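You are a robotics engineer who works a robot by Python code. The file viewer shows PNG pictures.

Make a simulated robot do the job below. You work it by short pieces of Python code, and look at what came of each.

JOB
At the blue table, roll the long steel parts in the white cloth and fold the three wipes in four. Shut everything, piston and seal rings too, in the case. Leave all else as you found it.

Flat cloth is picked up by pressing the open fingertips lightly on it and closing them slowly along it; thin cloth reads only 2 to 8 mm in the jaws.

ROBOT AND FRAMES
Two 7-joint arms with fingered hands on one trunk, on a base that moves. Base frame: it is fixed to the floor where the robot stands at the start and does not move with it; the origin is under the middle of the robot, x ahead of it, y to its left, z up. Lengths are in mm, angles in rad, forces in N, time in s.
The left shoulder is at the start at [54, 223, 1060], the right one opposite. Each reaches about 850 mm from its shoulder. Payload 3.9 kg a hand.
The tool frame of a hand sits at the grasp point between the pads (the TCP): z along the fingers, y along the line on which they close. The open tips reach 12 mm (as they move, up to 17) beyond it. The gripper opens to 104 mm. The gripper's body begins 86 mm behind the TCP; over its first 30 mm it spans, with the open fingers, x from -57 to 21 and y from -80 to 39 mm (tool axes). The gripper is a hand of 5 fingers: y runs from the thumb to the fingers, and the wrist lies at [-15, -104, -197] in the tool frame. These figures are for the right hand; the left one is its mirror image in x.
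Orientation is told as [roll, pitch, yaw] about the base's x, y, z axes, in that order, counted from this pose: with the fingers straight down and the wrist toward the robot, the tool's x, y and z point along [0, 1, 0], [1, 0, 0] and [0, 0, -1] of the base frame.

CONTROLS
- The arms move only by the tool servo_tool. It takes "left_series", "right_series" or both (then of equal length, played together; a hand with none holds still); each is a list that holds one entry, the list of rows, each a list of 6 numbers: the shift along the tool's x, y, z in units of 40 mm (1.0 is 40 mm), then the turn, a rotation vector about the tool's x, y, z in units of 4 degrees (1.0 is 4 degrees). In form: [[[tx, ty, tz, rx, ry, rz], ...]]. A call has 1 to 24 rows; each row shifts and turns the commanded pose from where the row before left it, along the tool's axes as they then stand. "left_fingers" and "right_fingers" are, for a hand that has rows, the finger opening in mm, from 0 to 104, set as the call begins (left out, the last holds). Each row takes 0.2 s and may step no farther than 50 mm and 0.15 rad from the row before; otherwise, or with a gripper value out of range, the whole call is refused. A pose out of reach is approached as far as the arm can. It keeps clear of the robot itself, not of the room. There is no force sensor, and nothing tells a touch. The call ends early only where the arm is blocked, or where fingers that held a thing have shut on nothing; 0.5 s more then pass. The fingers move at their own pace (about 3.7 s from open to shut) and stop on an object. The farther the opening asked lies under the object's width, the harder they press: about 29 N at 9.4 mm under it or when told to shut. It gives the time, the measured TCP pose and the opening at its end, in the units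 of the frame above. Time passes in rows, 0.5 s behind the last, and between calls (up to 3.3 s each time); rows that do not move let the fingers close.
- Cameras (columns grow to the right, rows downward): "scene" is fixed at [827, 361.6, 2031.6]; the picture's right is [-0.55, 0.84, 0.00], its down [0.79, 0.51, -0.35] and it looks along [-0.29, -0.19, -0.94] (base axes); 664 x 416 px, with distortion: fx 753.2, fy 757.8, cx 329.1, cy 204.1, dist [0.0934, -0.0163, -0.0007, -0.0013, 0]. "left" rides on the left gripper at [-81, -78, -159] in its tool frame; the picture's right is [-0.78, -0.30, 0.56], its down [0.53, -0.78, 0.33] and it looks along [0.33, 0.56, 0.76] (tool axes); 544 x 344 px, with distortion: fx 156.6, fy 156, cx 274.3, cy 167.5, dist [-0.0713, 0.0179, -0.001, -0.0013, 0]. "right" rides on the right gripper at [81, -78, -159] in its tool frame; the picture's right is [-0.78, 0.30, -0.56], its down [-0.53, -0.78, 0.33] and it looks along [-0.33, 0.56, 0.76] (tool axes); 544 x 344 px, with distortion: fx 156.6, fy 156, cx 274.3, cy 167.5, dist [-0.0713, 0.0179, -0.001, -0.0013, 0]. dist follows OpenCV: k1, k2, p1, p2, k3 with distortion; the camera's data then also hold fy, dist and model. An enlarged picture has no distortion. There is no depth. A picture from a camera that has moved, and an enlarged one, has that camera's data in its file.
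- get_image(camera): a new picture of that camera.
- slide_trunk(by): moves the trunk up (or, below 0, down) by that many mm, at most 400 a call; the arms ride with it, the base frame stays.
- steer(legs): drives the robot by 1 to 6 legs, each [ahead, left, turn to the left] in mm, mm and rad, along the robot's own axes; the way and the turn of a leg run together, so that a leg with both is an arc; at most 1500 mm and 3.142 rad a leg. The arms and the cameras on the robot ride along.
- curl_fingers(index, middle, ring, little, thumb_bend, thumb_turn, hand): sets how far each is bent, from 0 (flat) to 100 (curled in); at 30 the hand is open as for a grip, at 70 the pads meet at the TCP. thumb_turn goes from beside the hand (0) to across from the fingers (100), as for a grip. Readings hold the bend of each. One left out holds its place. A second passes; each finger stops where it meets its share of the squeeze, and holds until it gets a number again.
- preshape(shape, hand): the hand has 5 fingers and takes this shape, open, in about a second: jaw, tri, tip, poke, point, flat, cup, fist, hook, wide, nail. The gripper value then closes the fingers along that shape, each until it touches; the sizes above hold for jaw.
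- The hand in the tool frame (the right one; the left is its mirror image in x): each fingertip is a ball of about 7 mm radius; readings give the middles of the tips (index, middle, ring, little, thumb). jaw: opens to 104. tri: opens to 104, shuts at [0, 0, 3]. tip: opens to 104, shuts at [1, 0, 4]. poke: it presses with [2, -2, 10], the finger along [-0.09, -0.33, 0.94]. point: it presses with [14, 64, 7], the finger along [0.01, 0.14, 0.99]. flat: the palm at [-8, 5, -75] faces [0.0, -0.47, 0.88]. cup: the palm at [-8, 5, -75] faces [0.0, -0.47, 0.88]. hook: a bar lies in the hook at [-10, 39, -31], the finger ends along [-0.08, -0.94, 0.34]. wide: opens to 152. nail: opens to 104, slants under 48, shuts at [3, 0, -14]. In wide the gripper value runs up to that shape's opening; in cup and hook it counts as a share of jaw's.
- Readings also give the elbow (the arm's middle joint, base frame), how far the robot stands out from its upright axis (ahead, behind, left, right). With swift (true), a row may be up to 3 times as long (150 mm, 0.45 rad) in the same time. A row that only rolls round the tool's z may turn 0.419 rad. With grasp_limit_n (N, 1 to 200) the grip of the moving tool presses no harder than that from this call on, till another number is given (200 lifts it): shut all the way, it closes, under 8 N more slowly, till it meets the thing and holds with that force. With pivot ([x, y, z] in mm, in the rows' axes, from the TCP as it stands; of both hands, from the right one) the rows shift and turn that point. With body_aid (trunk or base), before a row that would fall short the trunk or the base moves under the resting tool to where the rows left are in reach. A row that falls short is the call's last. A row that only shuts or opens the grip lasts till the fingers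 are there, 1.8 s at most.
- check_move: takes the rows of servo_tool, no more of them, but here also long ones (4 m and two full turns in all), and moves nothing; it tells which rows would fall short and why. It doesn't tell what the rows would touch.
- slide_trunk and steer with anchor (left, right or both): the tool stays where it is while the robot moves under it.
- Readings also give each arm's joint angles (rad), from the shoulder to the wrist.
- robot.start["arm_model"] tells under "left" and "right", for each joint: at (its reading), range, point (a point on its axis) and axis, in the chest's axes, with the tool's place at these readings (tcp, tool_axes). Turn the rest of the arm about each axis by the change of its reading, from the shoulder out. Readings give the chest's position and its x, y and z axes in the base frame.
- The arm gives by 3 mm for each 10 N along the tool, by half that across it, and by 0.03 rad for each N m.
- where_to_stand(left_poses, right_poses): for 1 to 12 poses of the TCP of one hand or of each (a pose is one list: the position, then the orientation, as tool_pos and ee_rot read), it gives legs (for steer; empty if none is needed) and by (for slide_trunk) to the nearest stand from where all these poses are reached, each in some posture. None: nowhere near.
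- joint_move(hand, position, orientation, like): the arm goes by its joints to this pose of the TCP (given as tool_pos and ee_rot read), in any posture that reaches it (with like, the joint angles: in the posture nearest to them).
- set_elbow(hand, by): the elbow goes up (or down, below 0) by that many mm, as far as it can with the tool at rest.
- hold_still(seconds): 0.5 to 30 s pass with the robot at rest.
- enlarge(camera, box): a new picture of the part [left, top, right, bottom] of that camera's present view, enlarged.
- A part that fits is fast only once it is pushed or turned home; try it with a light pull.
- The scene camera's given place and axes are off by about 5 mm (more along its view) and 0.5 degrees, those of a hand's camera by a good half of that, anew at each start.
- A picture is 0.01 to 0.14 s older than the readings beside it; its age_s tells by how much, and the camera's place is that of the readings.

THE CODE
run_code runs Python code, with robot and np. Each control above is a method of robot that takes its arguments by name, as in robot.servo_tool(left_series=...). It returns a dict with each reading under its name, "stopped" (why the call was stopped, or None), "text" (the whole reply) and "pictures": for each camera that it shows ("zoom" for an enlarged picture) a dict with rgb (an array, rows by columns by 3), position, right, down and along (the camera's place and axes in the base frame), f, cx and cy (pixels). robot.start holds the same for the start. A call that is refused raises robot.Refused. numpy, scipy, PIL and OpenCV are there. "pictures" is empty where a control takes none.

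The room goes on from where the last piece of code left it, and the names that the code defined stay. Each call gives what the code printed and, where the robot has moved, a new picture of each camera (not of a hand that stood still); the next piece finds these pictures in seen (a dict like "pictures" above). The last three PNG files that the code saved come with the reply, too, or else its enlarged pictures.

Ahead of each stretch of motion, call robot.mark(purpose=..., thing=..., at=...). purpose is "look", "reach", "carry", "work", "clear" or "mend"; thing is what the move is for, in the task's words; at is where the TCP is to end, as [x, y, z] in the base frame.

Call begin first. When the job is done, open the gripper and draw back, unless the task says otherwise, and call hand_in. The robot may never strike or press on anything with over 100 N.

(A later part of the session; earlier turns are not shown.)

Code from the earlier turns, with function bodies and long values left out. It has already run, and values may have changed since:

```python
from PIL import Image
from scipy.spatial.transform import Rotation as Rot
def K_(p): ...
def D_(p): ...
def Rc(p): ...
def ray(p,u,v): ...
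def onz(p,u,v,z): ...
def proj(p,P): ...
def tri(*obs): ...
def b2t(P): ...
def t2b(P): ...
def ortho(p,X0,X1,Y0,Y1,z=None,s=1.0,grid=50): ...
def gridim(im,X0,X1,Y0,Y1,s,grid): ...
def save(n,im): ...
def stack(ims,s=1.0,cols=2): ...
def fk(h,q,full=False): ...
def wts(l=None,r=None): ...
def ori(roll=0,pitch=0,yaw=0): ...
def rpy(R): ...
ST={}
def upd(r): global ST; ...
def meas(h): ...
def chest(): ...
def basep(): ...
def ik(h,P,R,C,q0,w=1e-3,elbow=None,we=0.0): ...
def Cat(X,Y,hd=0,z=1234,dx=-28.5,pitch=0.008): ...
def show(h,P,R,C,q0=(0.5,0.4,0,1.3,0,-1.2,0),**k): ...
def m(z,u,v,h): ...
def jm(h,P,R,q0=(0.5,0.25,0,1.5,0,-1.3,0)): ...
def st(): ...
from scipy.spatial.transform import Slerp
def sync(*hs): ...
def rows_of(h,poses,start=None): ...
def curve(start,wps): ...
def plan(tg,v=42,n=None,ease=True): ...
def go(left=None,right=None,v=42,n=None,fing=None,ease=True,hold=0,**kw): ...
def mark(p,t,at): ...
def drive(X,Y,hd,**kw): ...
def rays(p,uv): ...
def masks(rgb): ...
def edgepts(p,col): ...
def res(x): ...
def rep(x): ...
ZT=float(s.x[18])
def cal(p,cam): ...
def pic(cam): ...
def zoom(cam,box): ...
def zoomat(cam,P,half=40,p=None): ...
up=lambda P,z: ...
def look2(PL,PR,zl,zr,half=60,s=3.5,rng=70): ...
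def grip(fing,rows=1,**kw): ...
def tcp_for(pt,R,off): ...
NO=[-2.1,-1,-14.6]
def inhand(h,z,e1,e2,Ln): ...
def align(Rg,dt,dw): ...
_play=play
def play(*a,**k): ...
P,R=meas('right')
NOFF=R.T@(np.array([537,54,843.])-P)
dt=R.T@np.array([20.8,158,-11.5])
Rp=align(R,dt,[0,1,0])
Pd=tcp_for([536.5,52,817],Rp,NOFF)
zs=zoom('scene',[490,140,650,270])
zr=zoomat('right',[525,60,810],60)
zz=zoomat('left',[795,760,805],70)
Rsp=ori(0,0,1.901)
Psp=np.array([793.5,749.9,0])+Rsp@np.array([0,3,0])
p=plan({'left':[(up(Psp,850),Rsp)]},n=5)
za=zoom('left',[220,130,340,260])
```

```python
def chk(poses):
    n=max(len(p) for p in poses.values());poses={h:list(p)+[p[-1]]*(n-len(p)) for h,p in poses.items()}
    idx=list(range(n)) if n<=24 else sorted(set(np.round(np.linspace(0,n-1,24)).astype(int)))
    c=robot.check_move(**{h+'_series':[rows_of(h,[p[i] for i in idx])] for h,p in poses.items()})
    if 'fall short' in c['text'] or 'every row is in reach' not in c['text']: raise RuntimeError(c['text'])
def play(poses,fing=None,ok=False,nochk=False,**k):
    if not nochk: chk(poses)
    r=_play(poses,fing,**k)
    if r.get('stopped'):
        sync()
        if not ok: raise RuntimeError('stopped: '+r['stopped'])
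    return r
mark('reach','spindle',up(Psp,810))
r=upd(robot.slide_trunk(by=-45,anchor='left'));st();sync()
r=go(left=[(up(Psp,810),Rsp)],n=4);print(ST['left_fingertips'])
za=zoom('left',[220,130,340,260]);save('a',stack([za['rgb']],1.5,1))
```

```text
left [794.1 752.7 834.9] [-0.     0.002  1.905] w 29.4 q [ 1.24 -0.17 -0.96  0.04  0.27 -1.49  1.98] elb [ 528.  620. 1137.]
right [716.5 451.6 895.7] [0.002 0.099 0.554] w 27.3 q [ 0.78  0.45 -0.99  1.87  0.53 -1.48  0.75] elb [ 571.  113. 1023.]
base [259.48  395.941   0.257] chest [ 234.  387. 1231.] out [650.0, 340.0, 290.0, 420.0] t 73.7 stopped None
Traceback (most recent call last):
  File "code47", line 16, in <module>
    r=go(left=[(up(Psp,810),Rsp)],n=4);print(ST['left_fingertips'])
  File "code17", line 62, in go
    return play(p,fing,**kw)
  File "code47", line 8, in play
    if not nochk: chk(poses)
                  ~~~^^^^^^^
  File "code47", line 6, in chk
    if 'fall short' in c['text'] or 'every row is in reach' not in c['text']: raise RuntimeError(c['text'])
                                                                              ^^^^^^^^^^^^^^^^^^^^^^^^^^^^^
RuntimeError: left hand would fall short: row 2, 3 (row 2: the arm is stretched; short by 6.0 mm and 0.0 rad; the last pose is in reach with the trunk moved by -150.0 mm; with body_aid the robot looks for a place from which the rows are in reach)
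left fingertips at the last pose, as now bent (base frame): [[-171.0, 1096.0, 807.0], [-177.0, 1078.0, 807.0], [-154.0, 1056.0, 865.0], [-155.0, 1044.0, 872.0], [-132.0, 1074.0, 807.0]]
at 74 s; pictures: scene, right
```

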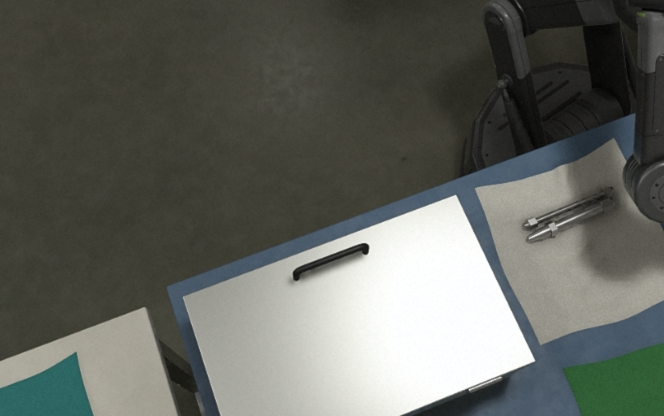

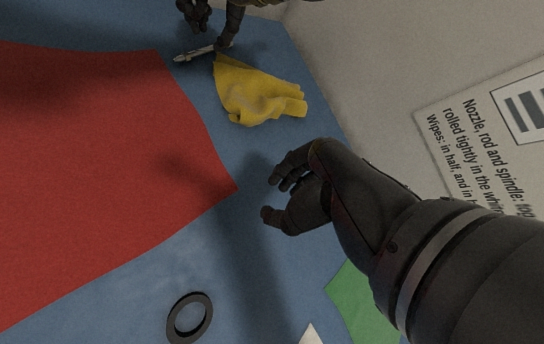

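```python
sync()
mark('reach','spindle',up(Psp,868))
r=go(left=[(up(Psp,868),Rsp)],n=3);st()
```

```text
left at [791.5 752.4 868.6] [ 0.004 -0.007  1.898] err [-1.  -0.3  0.6] w 29.4 q [ 1.16  0.01 -0.94  0.52  0.25 -1.78  2.01] elb [ 511.  678. 1107.]
left [791.5 752.4 868.6] [ 0.004 -0.007  1.898] w 29.4 q [ 1.16  0.01 -0.94  0.52  0.25 -1.78  2.01] elb [ 511.  678. 1107.]
right [716.5 451.4 895.5] [0.002 0.099 0.554] w 27.3 q [ 0.78  0.45 -0.99  1.87  0.53 -1.48  0.75] elb [ 571.  113. 1022.]
base [259.48  395.941   0.257] chest [ 234.  387. 1231.] out [650.0, 340.0, 290.0, 420.0] t 74.6 stopped None
at 75 s; pictures: scene, left
```

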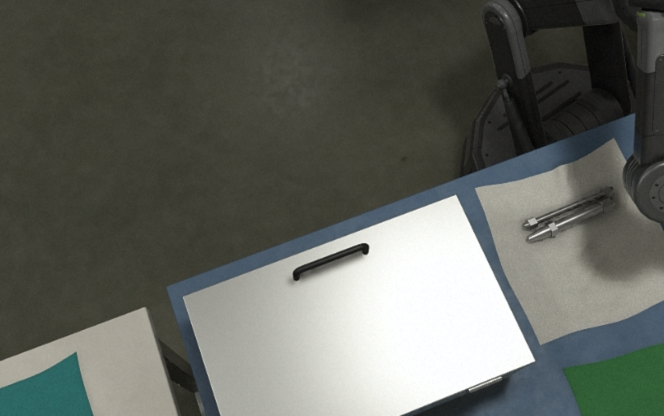

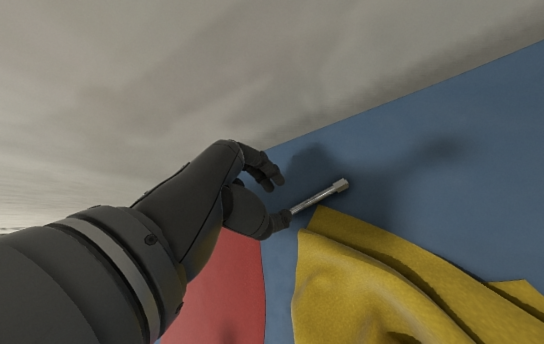

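```python
mark('reach','spindle',up(Psp,810))
r=upd(robot.slide_trunk(by=-40));st();sync()
r=go(left=[(up(Psp,810),Rsp)],n=3);print(ST['left_fingertips'])
za=zoom('left',[220,130,340,260]);save('a',stack([za['rgb']],1.5,1))
```

```text
left [790.6 752.7 828.4] [ 0.005 -0.005  1.9  ] w 29.4 q [ 1.06 -0.06 -0.49  0.61 -0.23 -1.83  1.87] elb [ 507.  660. 1039.]
right [716.4 451.6 855.9] [0.002 0.098 0.554] w 27.3 q [ 0.64  0.34 -0.77  1.89  0.4  -1.59  0.58] elb [541. 140. 940.]
base [259.48  395.941   0.257] chest [ 239.  389. 1190.] out [650.0, 360.0, 280.0, 390.0] t 75.7 stopped None
left at [793.3 752.5 812.2] [-0.003  0.002  1.9  ] err [ 0.8 -0.2  2.2] w 29.4 q [ 1.09 -0.05 -0.59  0.52 -0.11 -1.76  1.93] elb [ 510.  661. 1045.]
[[-9.0, 20.9, 4.7], [8.6, 21.3, 4.5], [24.2, -7.7, -55.3], [36.2, -8.9, -61.2], [0.0, -21.4, 2.9]]
at 77 s; pictures: scene, right, left, a.png
```

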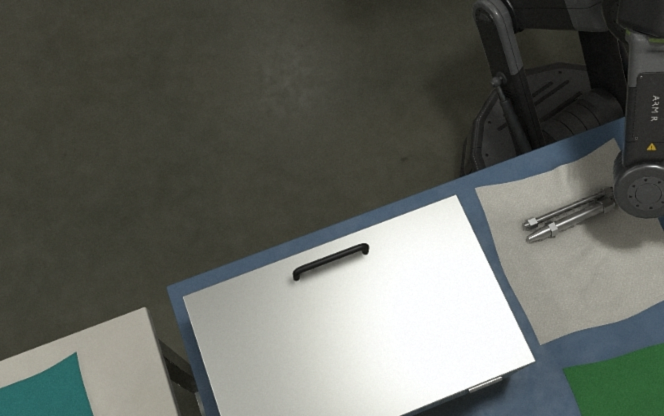

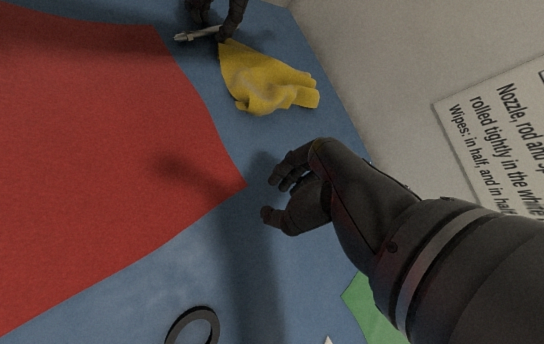

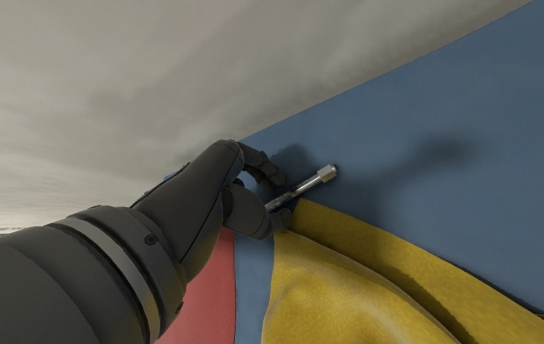

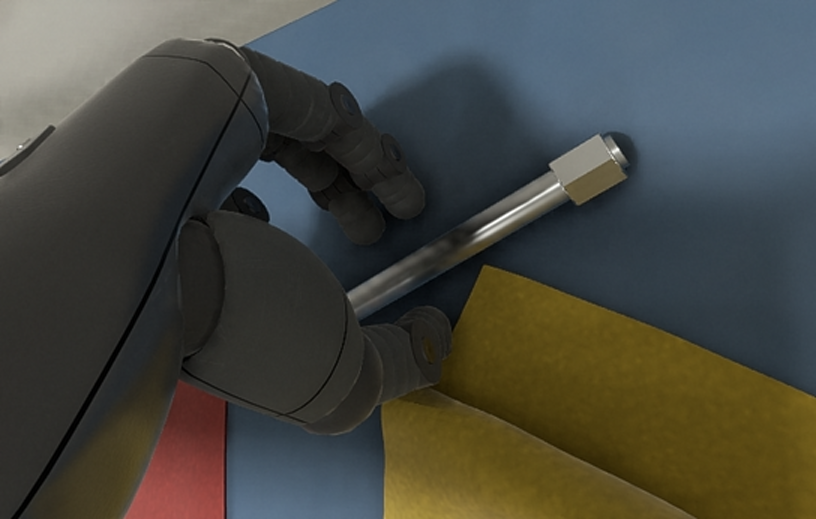

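```python
Rsp=ori(0,-0.04,1.901)
mark('reach','spindle',up(Psp,810))
r=go(left=[(up(Psp,809.8),Rsp)],n=1,hold=7,fing={'left':0},grasp_limit_n=9);print(ST['left_fingertips'])
za=zoom('left',[220,130,340,260])
mark('carry','spindle',up(Psp,830))
r=go(left=[(up(Psp,830),Rsp)],n=3,ease=False,ok=True);print(ST['left_fingertips'])
zb=zoom('left',[220,130,340,260]);zc=zoom('right',[165,0,265,65]);save('a',stack([za['rgb'],zb['rgb'],zc['rgb']],1.3,2))
```

```text
left at [795.3 751.5 813.2] [-0.011 -0.035  1.896] err [ 2.7 -1.2  3.4] w 0.3 q [ 1.11 -0.08 -0.61  0.47 -0.13 -1.74  1.95] elb [ 514.  654. 1050.]
[[-8.5, 5.6, 4.0], [7.8, 5.8, 3.5], [24.6, -7.2, -60.6], [35.9, -7.3, -65.9], [-0.4, -14.3, 3.5]]
left at [793.2 752.9 829.8] [-0.007 -0.04   1.898] err [ 0.7  0.1 -0.2] w 0.0 q [ 1.12 -0.02 -0.75  0.57  0.01 -1.82  1.97] elb [ 511.  670. 1051.]
[[-7.5, 1.1, 2.4], [9.0, 2.3, 1.9], [25.5, -4.8, -65.2], [37.1, -5.4, -70.9], [-0.3, -5.8, 2.1]]
at 80 s; pictures: scene, left, a.png
```

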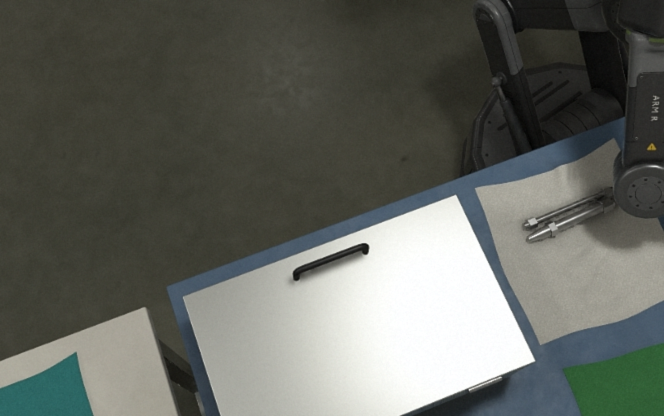

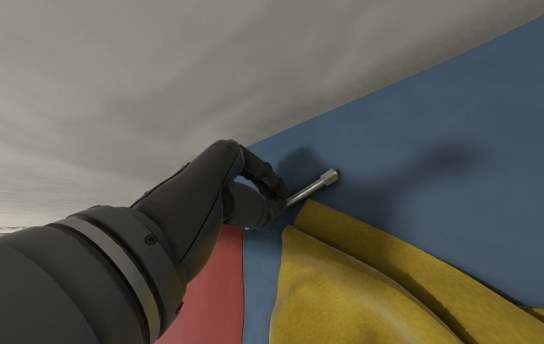

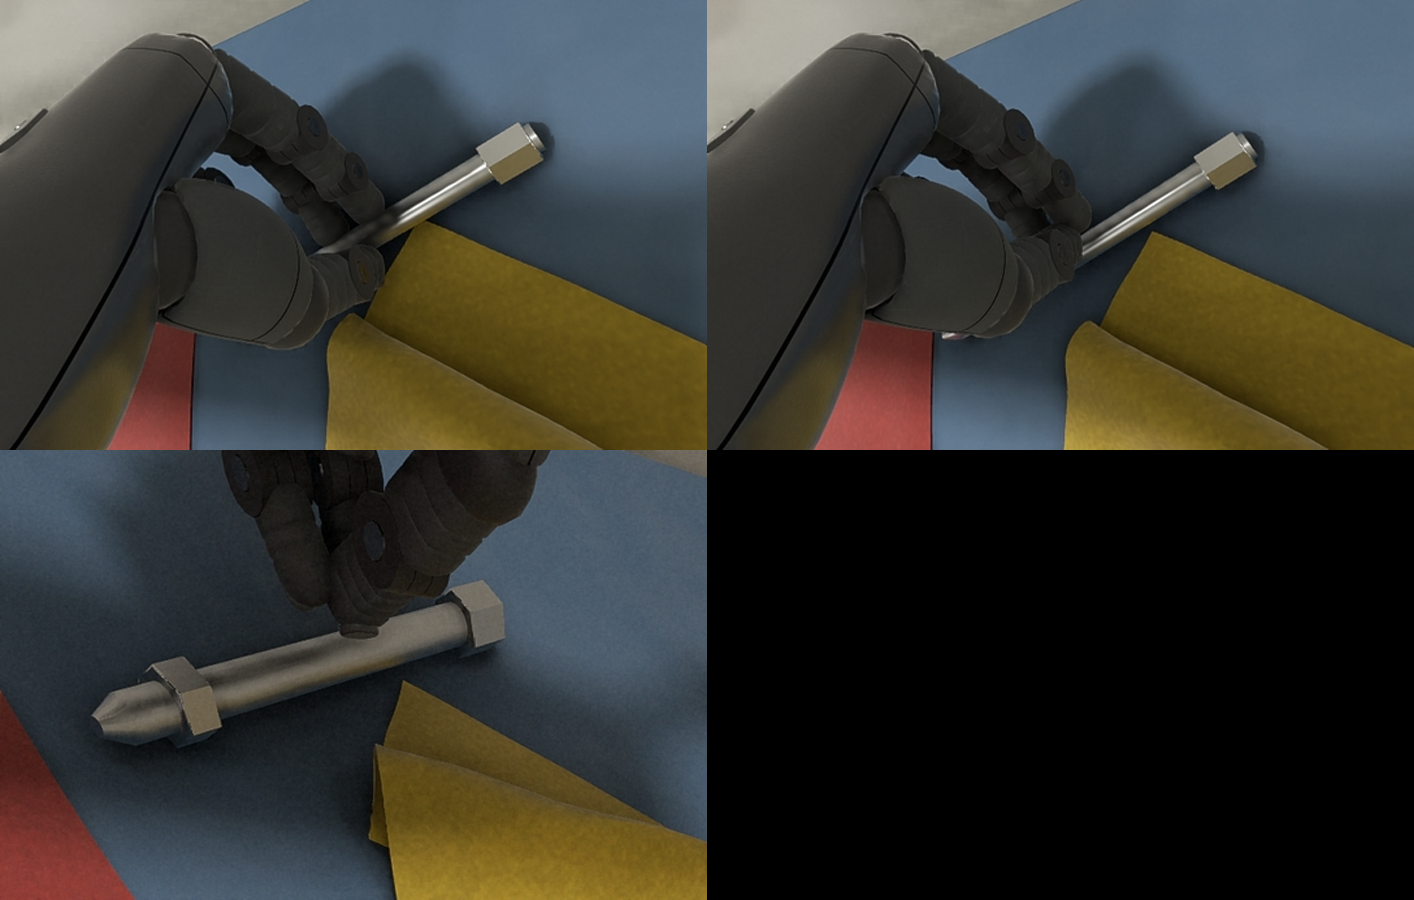

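```python
import glob,os
fs=sorted(glob.glob('*.png'));print([f for f in fs if 'right' in f or 'left' in f])
```

```text
['left0.png', 'right0.png']
at 80 s; pictures: none, as the robot has not moved
```

```python
print(os.listdir('.'))
save('o1',np.hstack([ortho(zb,690,890,690,850,z=ZT+7,s=4,grid=20),ortho(zc,690,890,690,850,z=ZT+7,s=4,grid=20)]))
```

```text
['o3.png', 'now.json', '.link', 'left0.png', '.new', 'a.png', '.mark', '.shown', 'o1.png', 'right0.png', 'scene0.png', 'printed.txt', 'o2.png', 'pics']
at 80 s; pictures: o1.png
```

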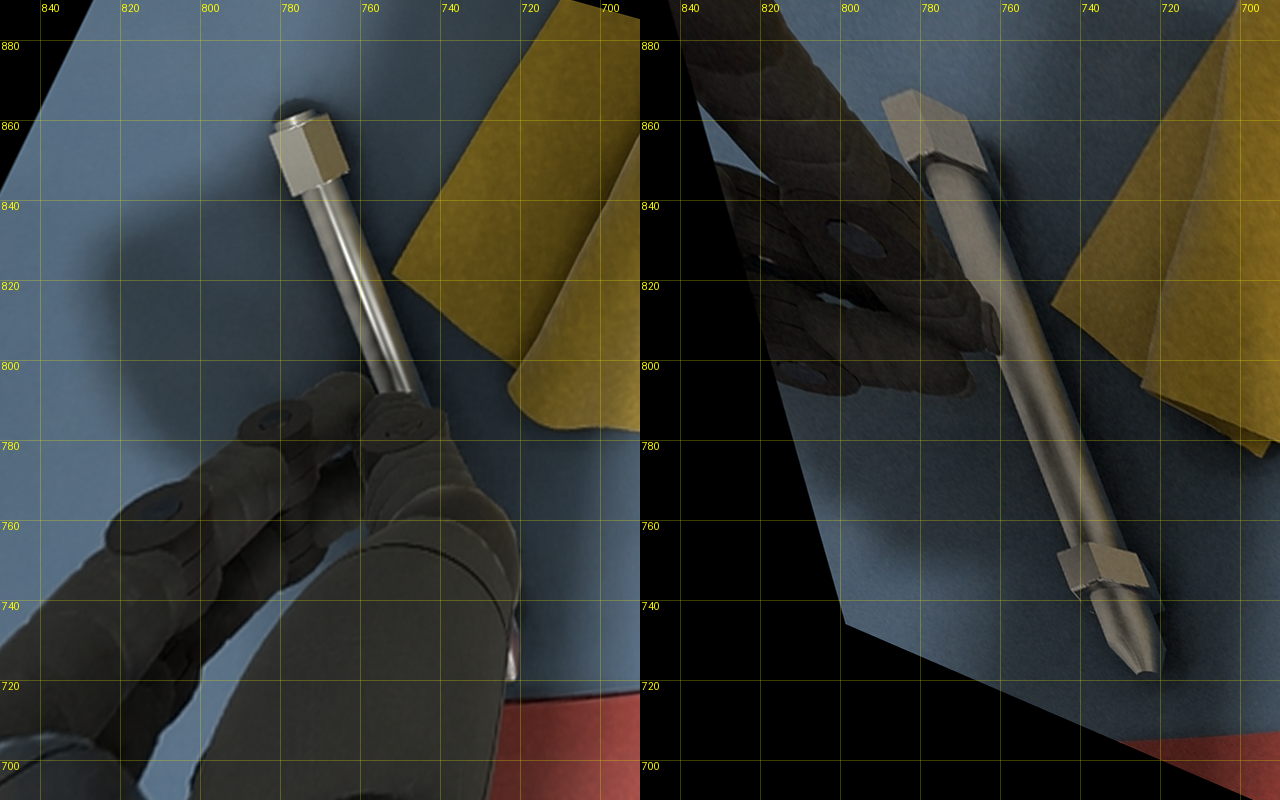

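```python
fs=sorted(os.listdir('pics'));print(fs)
```

```text
['000_left.json', '000_left.png', '000_right.json', '000_right.png', '000_scene.json', '000_scene.png', '001_left.json', '001_left.png', '001_right.json', '001_right.png', '001_scene.json', '001_scene.png', '002_zoom.json', '002_zoom.png', '003_zoom.json', '003_zoom.png', '004_zoom.json', '004_zoom.png', '006_left.json', '006_left.png', '006_right.json', '006_right.png', '006_scene.json', '006_scene.png', '007_zoom.json', '007_zoom.png', '008_zoom.json', '008_zoom.png', '009_zoom.json', '009_zoom.png', '010_zoom.json', '010_zoom.png', '011_zoom.json', '011_zoom.png', '012_zoom.json', '012_zoom.png', '013_zoom.json', '013_zoom.png', '017_left.json', '017_left.png', '017_right.json', '017_right.png', '017_scene.json', '017_scene.png', '018_left.json', '018_left.png', '020_left.json', '020_left.png', '020_right.json', '020_right.png', '020_scene.json', '020_scene.png', '021_zoom.json', '021_zoom.png', '022_zoom.json', '022_zoom.png', '023_zoom.json', '023_zoom.png', '024_zoom.json', '024_zoom.png', '027_left.json', '027_left.png', '027_right.json', '027_right.png', '027_scene.json', '027_scene.png', '029_left.json', '029_left.png', '029_right.json', '029_right.png', '029_scene.json', '029_scene.png', '030_zoom.json', '030_zoom.png', '031_zoom.json', '031_zoom.png', '033_left.json', '033_left.png', '033_right.json', '033_right.png', '033_scene.json', '033_scene.png', '035_left.json', '035_left.png', '035_right.json', '035_right.png', '035_scene.json', '035_scene.png', '036_left.json', '036_left.png', '037_zoom.json', '037_zoom.png', '038_right.json', '038_right.png', '039_zoom.json', '039_zoom.png', '040_right.json', '040_right.png', '041_zoom.json', '041_zoom.png', '042_zoom.json', '042_zoom.png', '044_left.json',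 '044_left.png', '045_zoom.json', '045_zoom.png', '046_right.json', '046_right.png', '047_zoom.json', '047_zoom.png', '048_left.json', '048_left.png', '048_right.json', '048_right.png', '048_scene.json', '048_scene.png', '050_zoom.json', '050_zoom.png', '051_zoom.json', '051_zoom.png', '052_left.json', '052_left.png', '052_right.json', '052_right.png', '052_scene.json', '052_scene.png', '055_zoom.json', '055_zoom.png', '056_zoom.json', '056_zoom.png', '057_left.json', '057_left.png', '057_right.json', '057_right.png', '057_scene.json', '057_scene.png', '058_left.json', '058_left.png', '059_zoom.json', '059_zoom.png', '061_left.json', '061_left.png', '061_right.json', '061_right.png', '061_scene.json', '061_scene.png', '063_zoom.json', '063_zoom.png', '064_left.json', '064_left.png', '064_right.json', '064_right.png', '064_scene.json', '064_scene.png', '066_left.json', '066_left.png', '066_right.json', '066_right.png', '066_scene.json', '066_scene.png', '070_zoom.json', '070_zoom.png', '071_left.json', '071_left.png', '071_right.json', '071_right.png', '071_scene.json', '071_scene.png', '072_zoom.json', '072_zoom.png', '073_left.json', '073_left.png', '076_zoom.json', '076_zoom.png', '077_zoom.json', '077_zoom.png', '078_left.json', '078_left.png', '078_right.json', '078_right.png', '078_scene.json', '078_scene.png', '082_left.json', '082_left.png', '082_right.json', '082_right.png', '082_scene.json', '082_scene.png', '084_right.json', '084_right.png', '085_zoom.json', '085_zoom.png', '086_left.json', '086_left.png', '086_right.json', '086_right.png', '086_scene.json', '086_scene.png', '090_zoom.json', '090_zoom.png', '091_left.json', '091_left.png', '091_right.json', '091_right.png', '091_scene.json', '091_scene.png', '094_left.json', '094_left.png', '094_right.json', '094_right.png',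 '094_scene.json', '094_scene.png', '095_zoom.json', '095_zoom.png', '096_zoom.json', '096_zoom.png', '097_zoom.json', '097_zoom.png', '099_zoom.json', '099_zoom.png', '100_zoom.json', '100_zoom.png', '101_left.json', '101_left.png', '101_right.json', '101_right.png', '101_scene.json', '101_scene.png', '105_zoom.json', '105_zoom.png', '106_right.json', '106_right.png', '107_zoom.json', '107_zoom.png', '108_left.json', '108_left.png', '108_right.json', '108_right.png', '108_scene.json', '108_scene.png', '111_left.json', '111_left.png', '112_zoom.json', '112_zoom.png', '113_left.json', '113_left.png', '113_right.json', '113_right.png', '113_scene.json', '113_scene.png', '116_zoom.json', '116_zoom.png', '117_left.json', '117_left.png', '117_right.json', '117_right.png', '117_scene.json', '117_scene.png', '120_left.json', '120_left.png', '120_right.json', '120_right.png', '120_scene.json', '120_scene.png', '123_left.json', '123_left.png', '123_right.json', '123_right.png', '123_scene.json', '123_scene.png', '127_zoom.json', '127_zoom.png', '128_left.json', '128_left.png', '128_right.json', '128_right.png', '128_scene.json', '128_scene.png', '131_zoom.json', '131_zoom.png', '134_zoom.json', '134_zoom.png', '135_zoom.json', '135_zoom.png', '136_left.json', '136_left.png', '136_right.json', '136_right.png', '136_scene.json', '136_scene.png']
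at 80 s; pictures: none, as the robot has not moved
```

```python
ims=[]
for n in('071','078','082','086','091'):
    a=np.array(Image.open(f'pics/{n}_left.png').convert('RGB'))[140:240,230:360];ims.append(a)
a=np.array(Image.open('pics/091_right.png').convert('RGB'))[0:100,215:345];ims.append(a)
save('a',stack(ims,3.6,3))
```

```text
at 80 s; pictures: a.png
```

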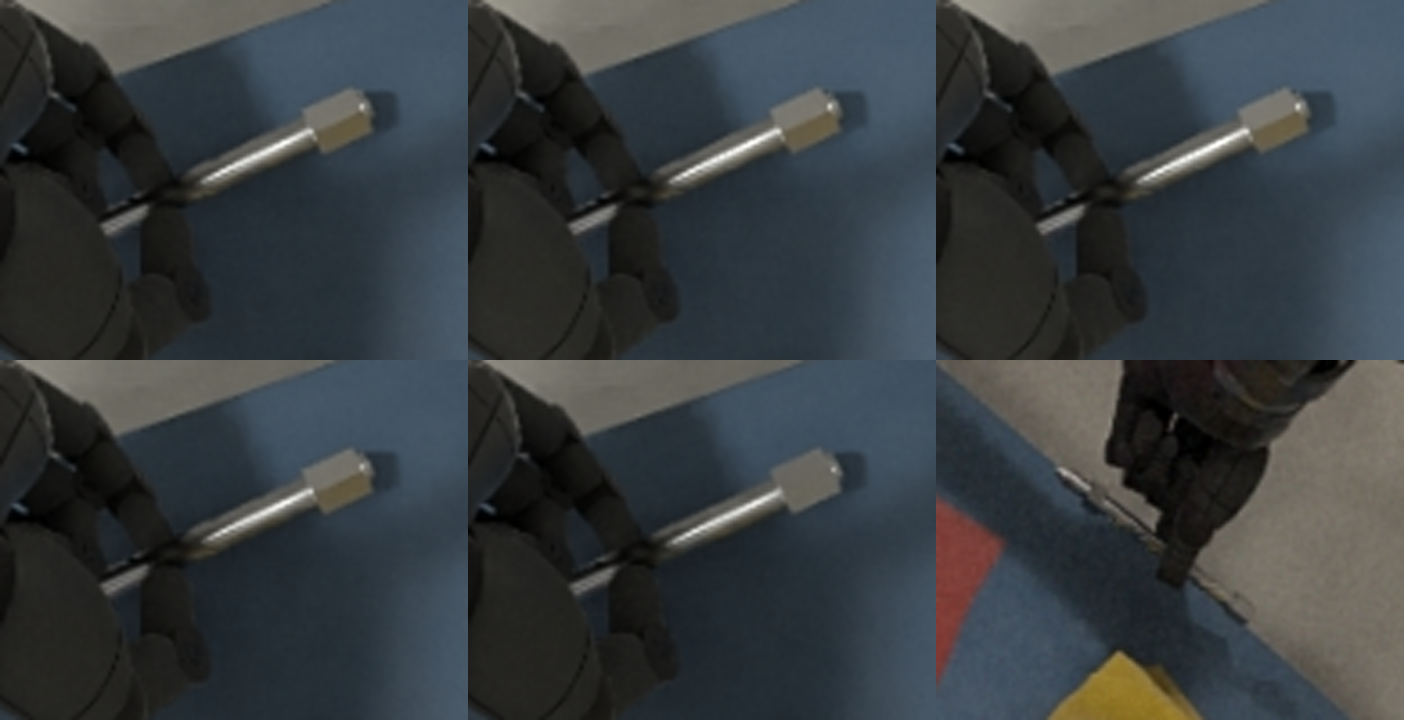

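```python
sync()
Rsp2=ori(0,-0.04,1.930)@Rot.from_rotvec([0,-0.16,0]).as_matrix()
G=np.array([796.6,751.4,0])+ori(0,0,1.93)@np.array([0,2,0])
Pg=tcp_for(up(G,805.5),Rsp2,NO)
mark('mend','spindle',Pg+[0,0,55])
r=go(left=[(Pg+[0,0,55],Rsp2)],right=[([630,280,1000],ori(0,0,0.4))],v=44)
r=upd(robot.preshape(shape='nail',hand='left'))
mark('reach','spindle',Pg)
p={'left':[(Pg+[0,0,55],Rsp2)]*5+[(Pg+[0,0,z],Rsp2) for z in(52,49,46,43,40,36,32,26,18,10,4,0)]}
r=play(p,fing={'left':24},grasp_limit_n=200);print(ST['left_fingertips'])
za=zoom('left',[220,130,340,260]);zc=zoomat('right',up(G,810),22);save('a',stack([za['rgb'],zc['rgb']],1.3,2))
```

```text
Traceback (most recent call last):
  File "code55", line 7, in <module>
    r=go(left=[(Pg+[0,0,55],Rsp2)],right=[([630,280,1000],ori(0,0,0.4))],v=44)
  File "code17", line 62, in go
    return play(p,fing,**kw)
  File "code47", line 8, in play
    if not nochk: chk(poses)
                  ~~~^^^^^^^
  File "code47", line 6, in chk
    if 'fall short' in c['text'] or 'every row is in reach' not in c['text']: raise RuntimeError(c['text'])
                                                                              ^^^^^^^^^^^^^^^^^^^^^^^^^^^^^
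RuntimeError: right hand would fall short: row 6, 7 (row 6: joint 4 at its end (1 is at the shoulder); short by 19.0 mm and 0.017 rad; the last pose is in reach with the trunk moved by -150.0 mm; with body_aid the robot looks for a place from which the rows are in reach)
left fingertips at the last pose, as now bent (base frame): [[-153.0, 1094.0, 844.0], [-157.0, 1078.0, 843.0], [-155.0, 1050.0, 906.0], [-158.0, 1038.0, 910.0], [-147.0, 1085.0, 844.0]]
right fingertips at the last pose, as now bent (base frame): [[134.0, 697.0, 996.0], [152.0, 694.0, 996.0], [168.0, 689.0, 1000.0], [184.0, 689.0, 1012.0], [132.0, 655.0, 997.0]]
at 80 s; pictures: scene
```

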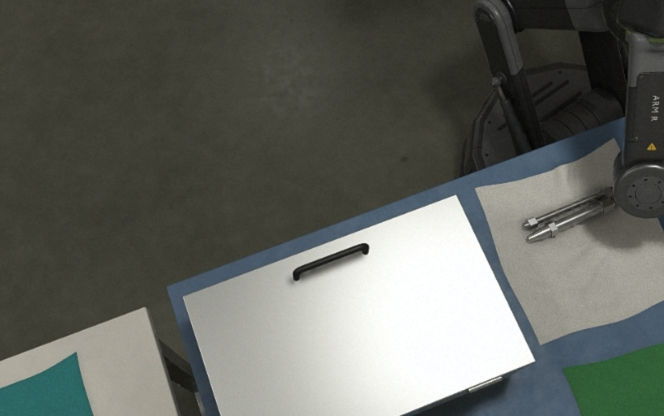

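```python
mark('mend','spindle',Pg+[0,0,55])
r=go(left=[(Pg+[0,0,55],Rsp2)],right=[([745,325,1000],ori(0,-0.1,0.45))],v=44)
r=upd(robot.preshape(shape='nail',hand='left'))
mark('reach','spindle',Pg)
p={'left':[(Pg+[0,0,55],Rsp2)]*5+[(Pg+[0,0,z],Rsp2) for z in(52,49,46,43,40,36,32,26,18,10,4,0)]}
r=play(p,fing={'left':24},grasp_limit_n=200);print(ST['left_fingertips'])
za=zoom('left',[220,130,340,260]);zc=zoomat('right',up(G,810),22);save('a',stack([za['rgb'],zc['rgb']],1.3,2))
```

```text
left at [795.6 754.3 845. ] [-0.155 -0.037  1.931] err [ 0.  -0.5 -0.8] w 0.0 q [ 1.03  0.06 -0.74  0.83 -0.04 -1.88  2.07] elb [ 493.  691. 1026.]
right at [ 744.2  324.4 1000.1] [ 0.    -0.101  0.456] err [-0.8 -0.6  0.1] w 27.3 q [ 0.68  0.63 -0.41  2.23  0.65 -1.73  0.56] elb [551.  47. 986.]
left at [795.6 753.4 793.7] [-0.157 -0.035  1.93 ] err [ 0.1 -1.4  2.9] w 23.8 q [ 1.    0.01 -0.74  0.67 -0.06 -1.73  2.12] elb [ 492.  674. 1019.]
[[-3.2, 20.1, -13.6], [9.0, -4.5, -46.8], [25.4, -6.6, -55.5], [36.4, -7.6, -62.3], [-1.6, -18.9, -15.0]]
at 88 s; pictures: scene, right, left, a.png
```

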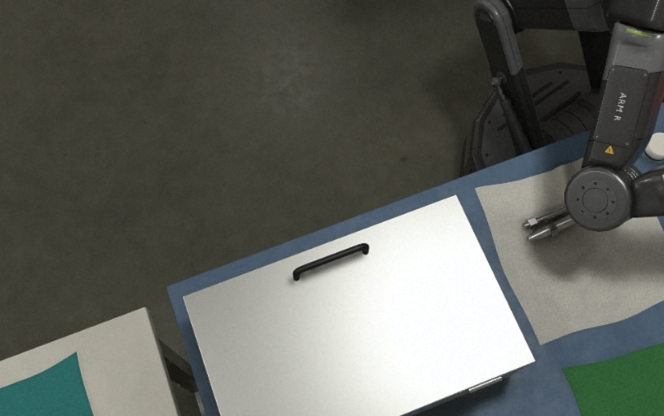

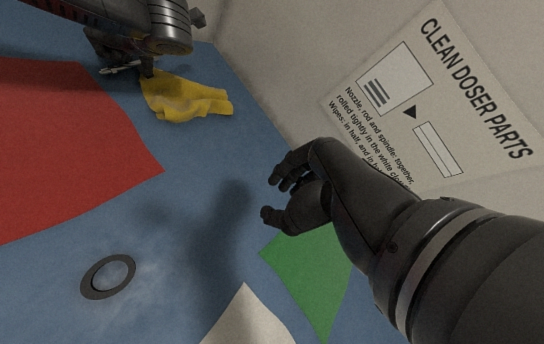

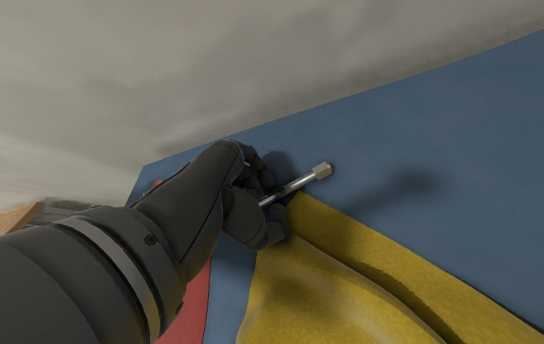

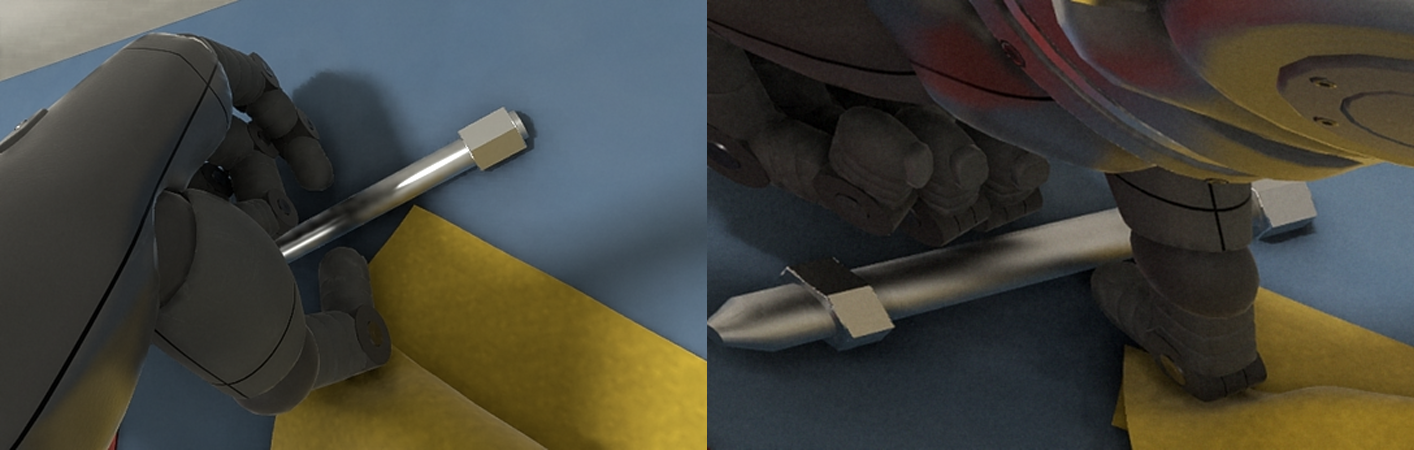

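```python
Pg=Pg+[0,0,1.0]
mark('reach','spindle',Pg)
r=play({'left':[(Pg,Rsp2)]+[(Pg,Rsp2)]*7},fing={'left':0},grasp_limit_n=6);print(ST['left_fingertips'])
mark('carry','spindle',Pg+[0,0,48])
r=go(left=[(Pg+[0,0,48],Rsp2)],n=6,ease=False,ok=True);print(ST['left_fingertips'])
za=zoom('left',[220,130,340,260]);zc=zoomat('right',up(G,850),22);save('a',stack([za['rgb'],zc['rgb']],1.3,2))
```

```text
left at [795.7 753.9 793. ] [-0.157 -0.037  1.931] err [ 0.1 -0.9  1.2] w 4.6 q [ 1.    0.01 -0.74  0.67 -0.06 -1.73  2.12] elb [ 492.  674. 1019.]
[[-4.2, 8.0, -13.0], [9.0, -4.4, -56.1], [24.6, -7.4, -61.7], [35.8, -6.5, -68.2], [-3.4, -13.0, -16.2]]
left at [795.8 753.6 840.2] [-0.155 -0.035  1.93 ] err [ 0.2 -1.3  0.4] w 4.1 q [ 1.02  0.04 -0.72  0.82 -0.06 -1.87  2.06] elb [ 492.  688. 1024.]
[[-4.2, 8.0, -13.0], [9.1, -2.9, -58.3], [24.6, -4.1, -66.0], [37.0, -4.8, -71.4], [-3.6, -11.7, -15.5]]
at 91 s; pictures: scene, left, a.png
```

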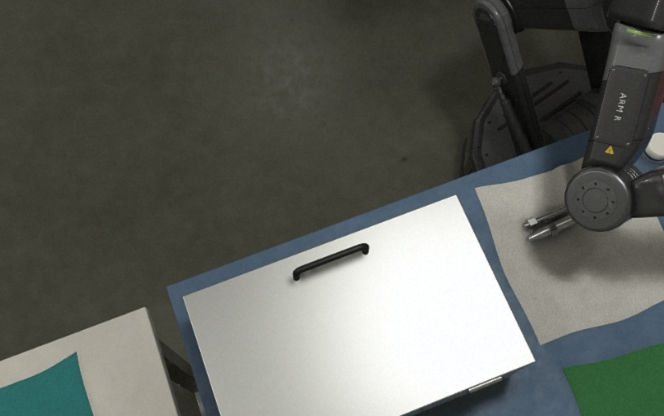

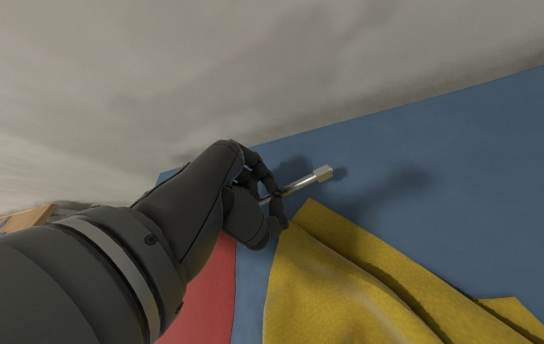

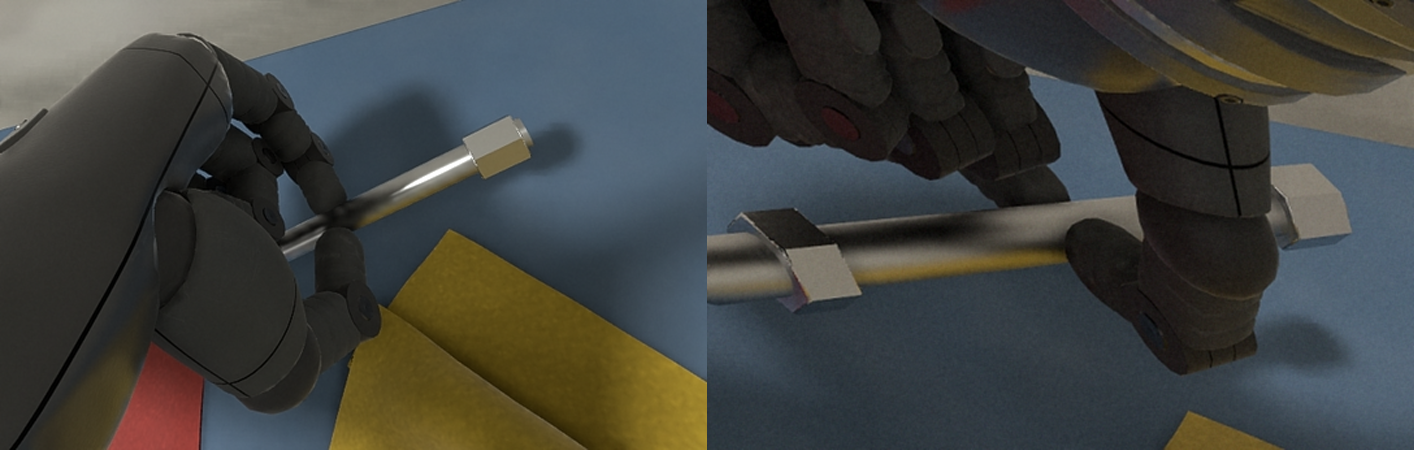

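```python
mark('carry','spindle',[709,254,840])
r=drive(100,50,0)
print(ST['left_fingertips'])
za=zoom('left',[220,130,340,260]);save('a',stack([za['rgb']],2,1))
```

```text
left [779.  573.5 839.7] [-0.155 -0.037  1.839] w 4.1 q [ 1.02  0.05 -0.73  0.82 -0.06 -1.87  2.06] elb [ 471.  535. 1023.]
right [ 689.   151.7 1000.3] [-0.002 -0.099  0.364] w 27.3 q [ 0.68  0.62 -0.41  2.23  0.64 -1.73  0.56] elb [ 471. -107.  986.]
base [211.168 262.743   0.167] chest [ 192.  260. 1191.] out [630.0, 360.0, 300.0, 480.0] t 98.8 stopped stopped in leg 1: the robot was blocked; the commanded pose is now the measured one
[[-4.2, 8.0, -13.0], [9.1, -2.9, -58.3], [24.6, -4.1, -66.0], [37.0, -4.8, -71.4], [-3.6, -11.7, -15.5]]
at 99 s; pictures: scene, right, left, a.png
```

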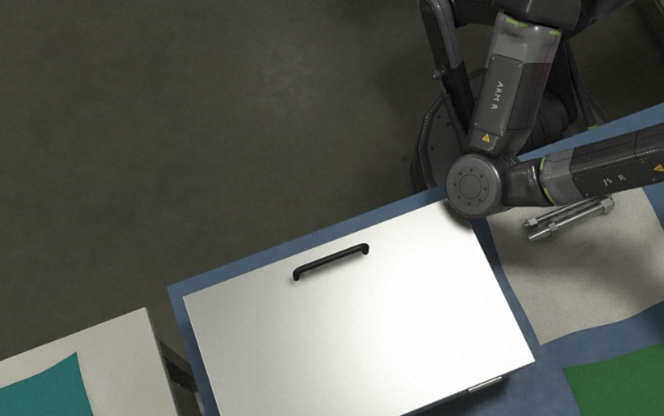

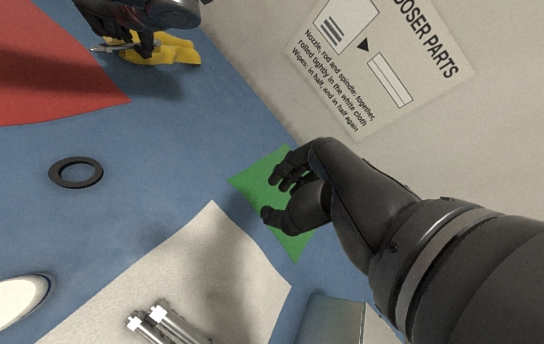

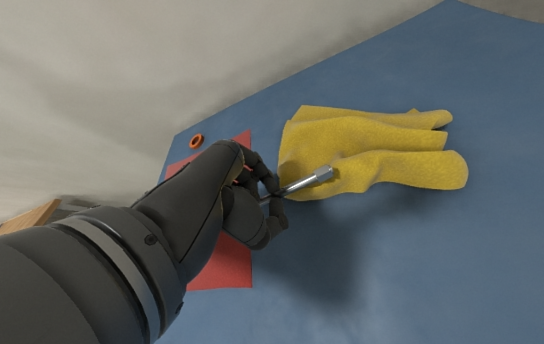

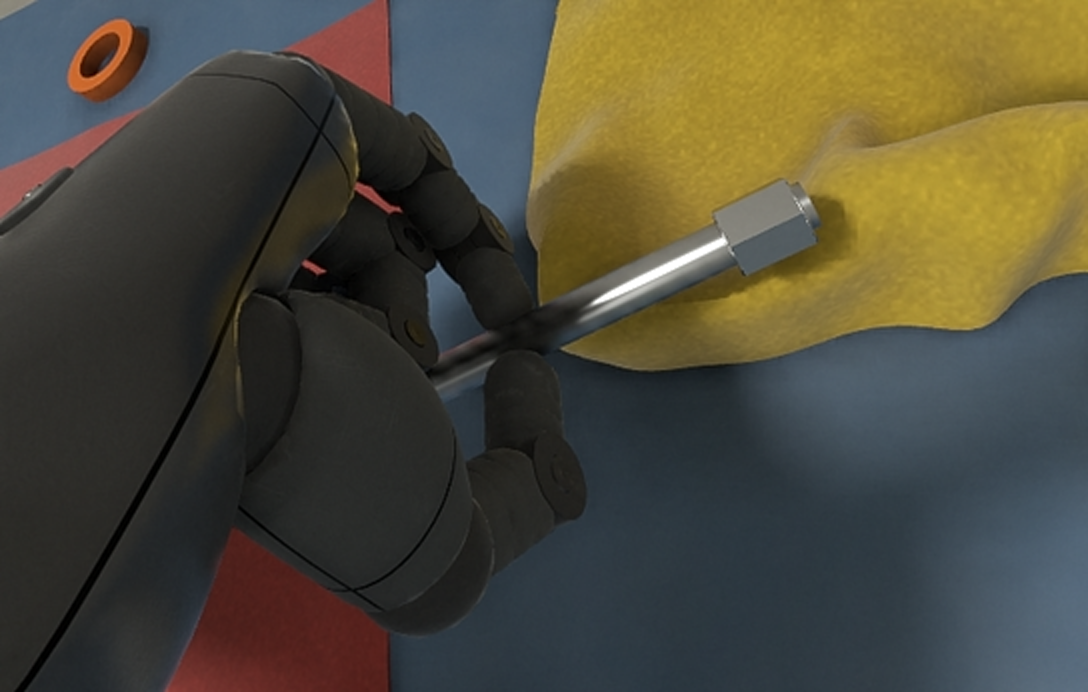

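```python
mark('mend','spindle',[709,254,840])
r=upd(robot.set_elbow(hand='right',by=130));st()
assert ST['right_elbow'][2]>1060
mark('carry','spindle',[709,254,840])
r=drive(100,50,0)
print(ST['left_fingertips'])
za=zoom('left',[220,130,340,260]);save('a',stack([za['rgb']],2,1))
```

```text
left [779.  573.1 839.9] [-0.155 -0.037  1.839] w 4.1 q [ 1.02  0.04 -0.73  0.82 -0.06 -1.87  2.07] elb [ 471.  535. 1024.]
right [ 689.1  151.6 1000.6] [ 0.    -0.1    0.362] w 27.3 q [ 1.16  1.   -1.06  2.22  0.85 -1.37  0.94] elb [ 484. -186. 1117.]
base [211.087 262.685   0.167] chest [ 191.  260. 1192.] out [630.0, 360.0, 300.0, 560.0] t 100.4 stopped None
left [710.4 265.2 839.6] [-0.155 -0.037  1.671] w 4.1 q [ 1.02  0.04 -0.73  0.82 -0.06 -1.87  2.07] elb [ 400.  279. 1024.]
right [ 552.  -135.2 1000. ] [-0.    -0.099  0.196] w 27.3 q [ 1.15  0.99 -1.06  2.22  0.85 -1.37  0.94] elb [ 295. -433. 1116.]
base [98.83  53.776 -0.004] chest [  79.   54. 1192.] out [630.0, 360.0, 300.0, 560.0] t 102.8 stopped None
[[-4.2, 8.0, -13.0], [9.1, -2.9, -58.3], [24.6, -4.1, -66.0], [37.0, -4.8, -71.4], [-3.6, -11.7, -15.5]]
at 103 s; pictures: scene, right, left, a.png
```

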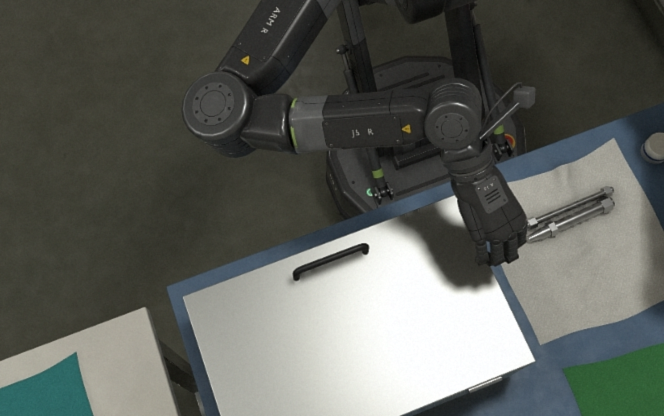

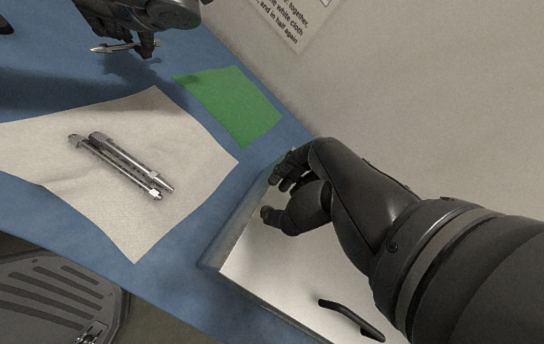

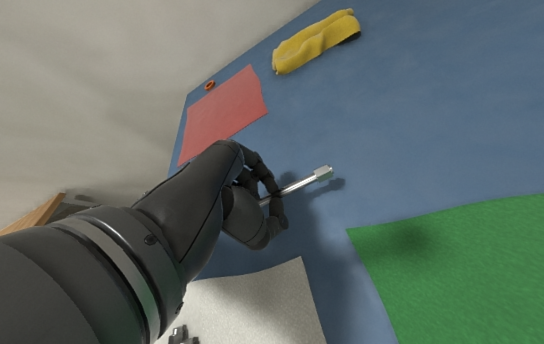

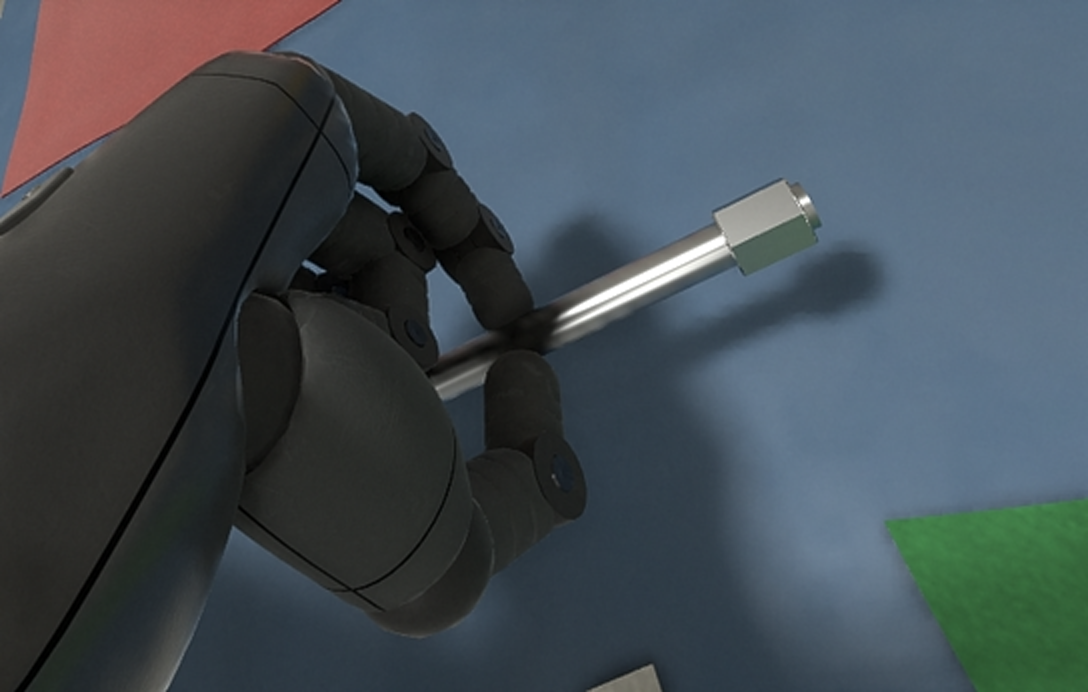

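```python
zc=zoom('right',[80,15,175,75]);save('a',stack([zc['rgb']],2,1))
zs=zoom('scene',[490,140,650,270]);zr=zoom('right',[55,120,185,210])
save('o1',np.vstack([ortho(zs,480,580,-60,180,z=ZT+10.5,s=3.5,grid=20),ortho(zr,480,580,-60,180,z=ZT+10.5,s=3.5,grid=20)]))
```

```text
at 103 s; pictures: a.png, o1.png
```

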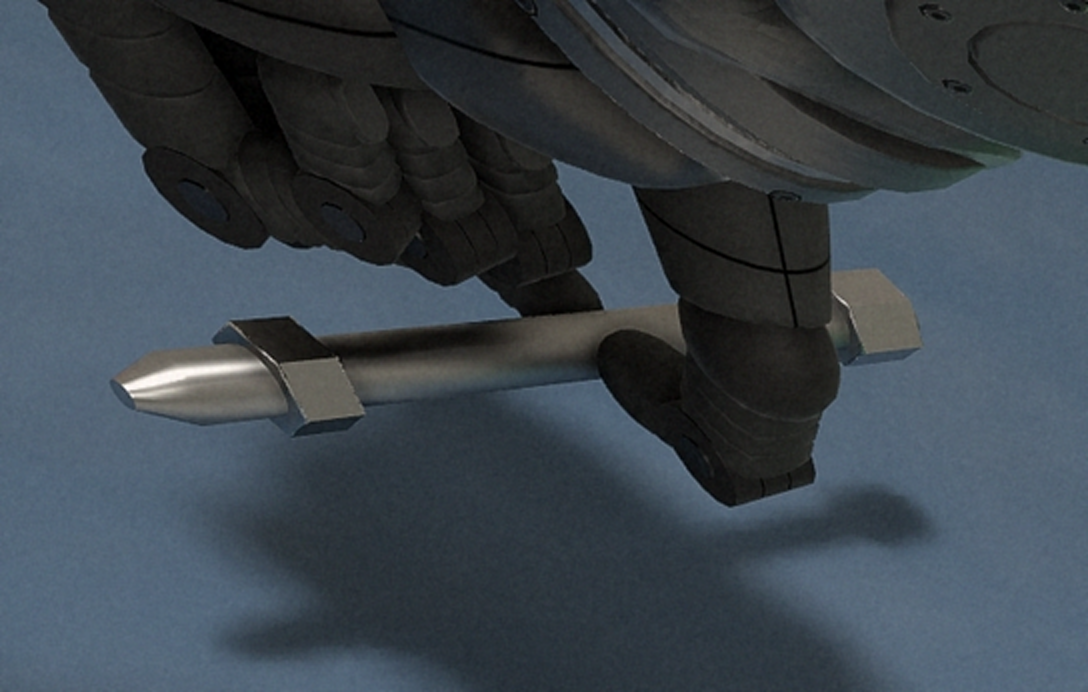

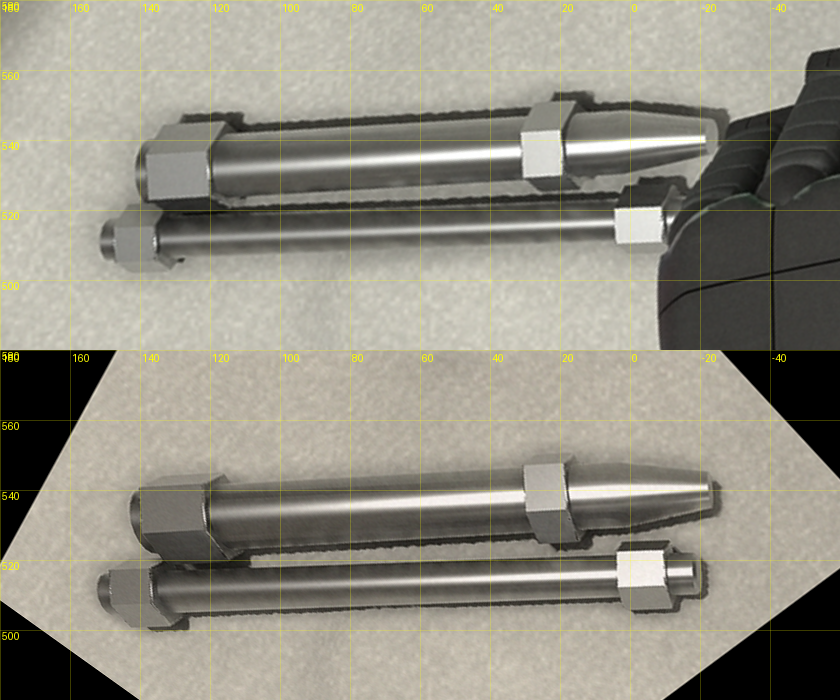

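```python
Hd,e=tri((za,806/2,203/2),(zc,908/2,310/2));Hd=b2t(Hd)+[0,0,2];P,R=meas('left')
Pin=P+R@np.array([-3.9,-1.8,-14.2]);print(Hd,e,Pin,np.linalg.norm(Hd-Pin))
o,d=ray(zc,122/2,395/2);o=b2t(o)+[0,0,2];d=b2t(d);u=(Pin-Hd)/np.linalg.norm(Pin-Hd);Tp=Hd+151*u;print(Tp,o+d*(d@(Tp-o)))
Tp=(Tp+o+d*(d@(Tp-o)))/2;dt=R.T@(Tp-Hd);print(dt)
Rp=align(ori(0,-0.08,0),dt,[-0.03,1,0]);print(rpy(Rp))
SO=[-3.9,-1.8,-14.2]
Pd=tcp_for([524,42,828],Rp,SO)
p=plan({'left':[([600,130,850],Slerp([0,1],Rot.from_matrix([R,Rp]))(0.6).as_matrix()),(Pd+[3,3,28],Rp),(Pd+[0,0,9],Rp),(Pd,Rp)]},v=36)
p['left']=p['left'][:-1]+[(Pd+[0,0,5],Rp),(Pd,Rp)]
print(len(p['left']));chk(p)
```

```text
[779.79  265.972 854.252] [0.4, 0.4] [712.332 263.068 854.155] 67.52150592959448
[628.93  259.478 854.035] [630.107 257.698 852.776]
[148.631   7.619 -22.081]
[-0.151 -0.078  0.081]
18
at 103 s; pictures: scene
```

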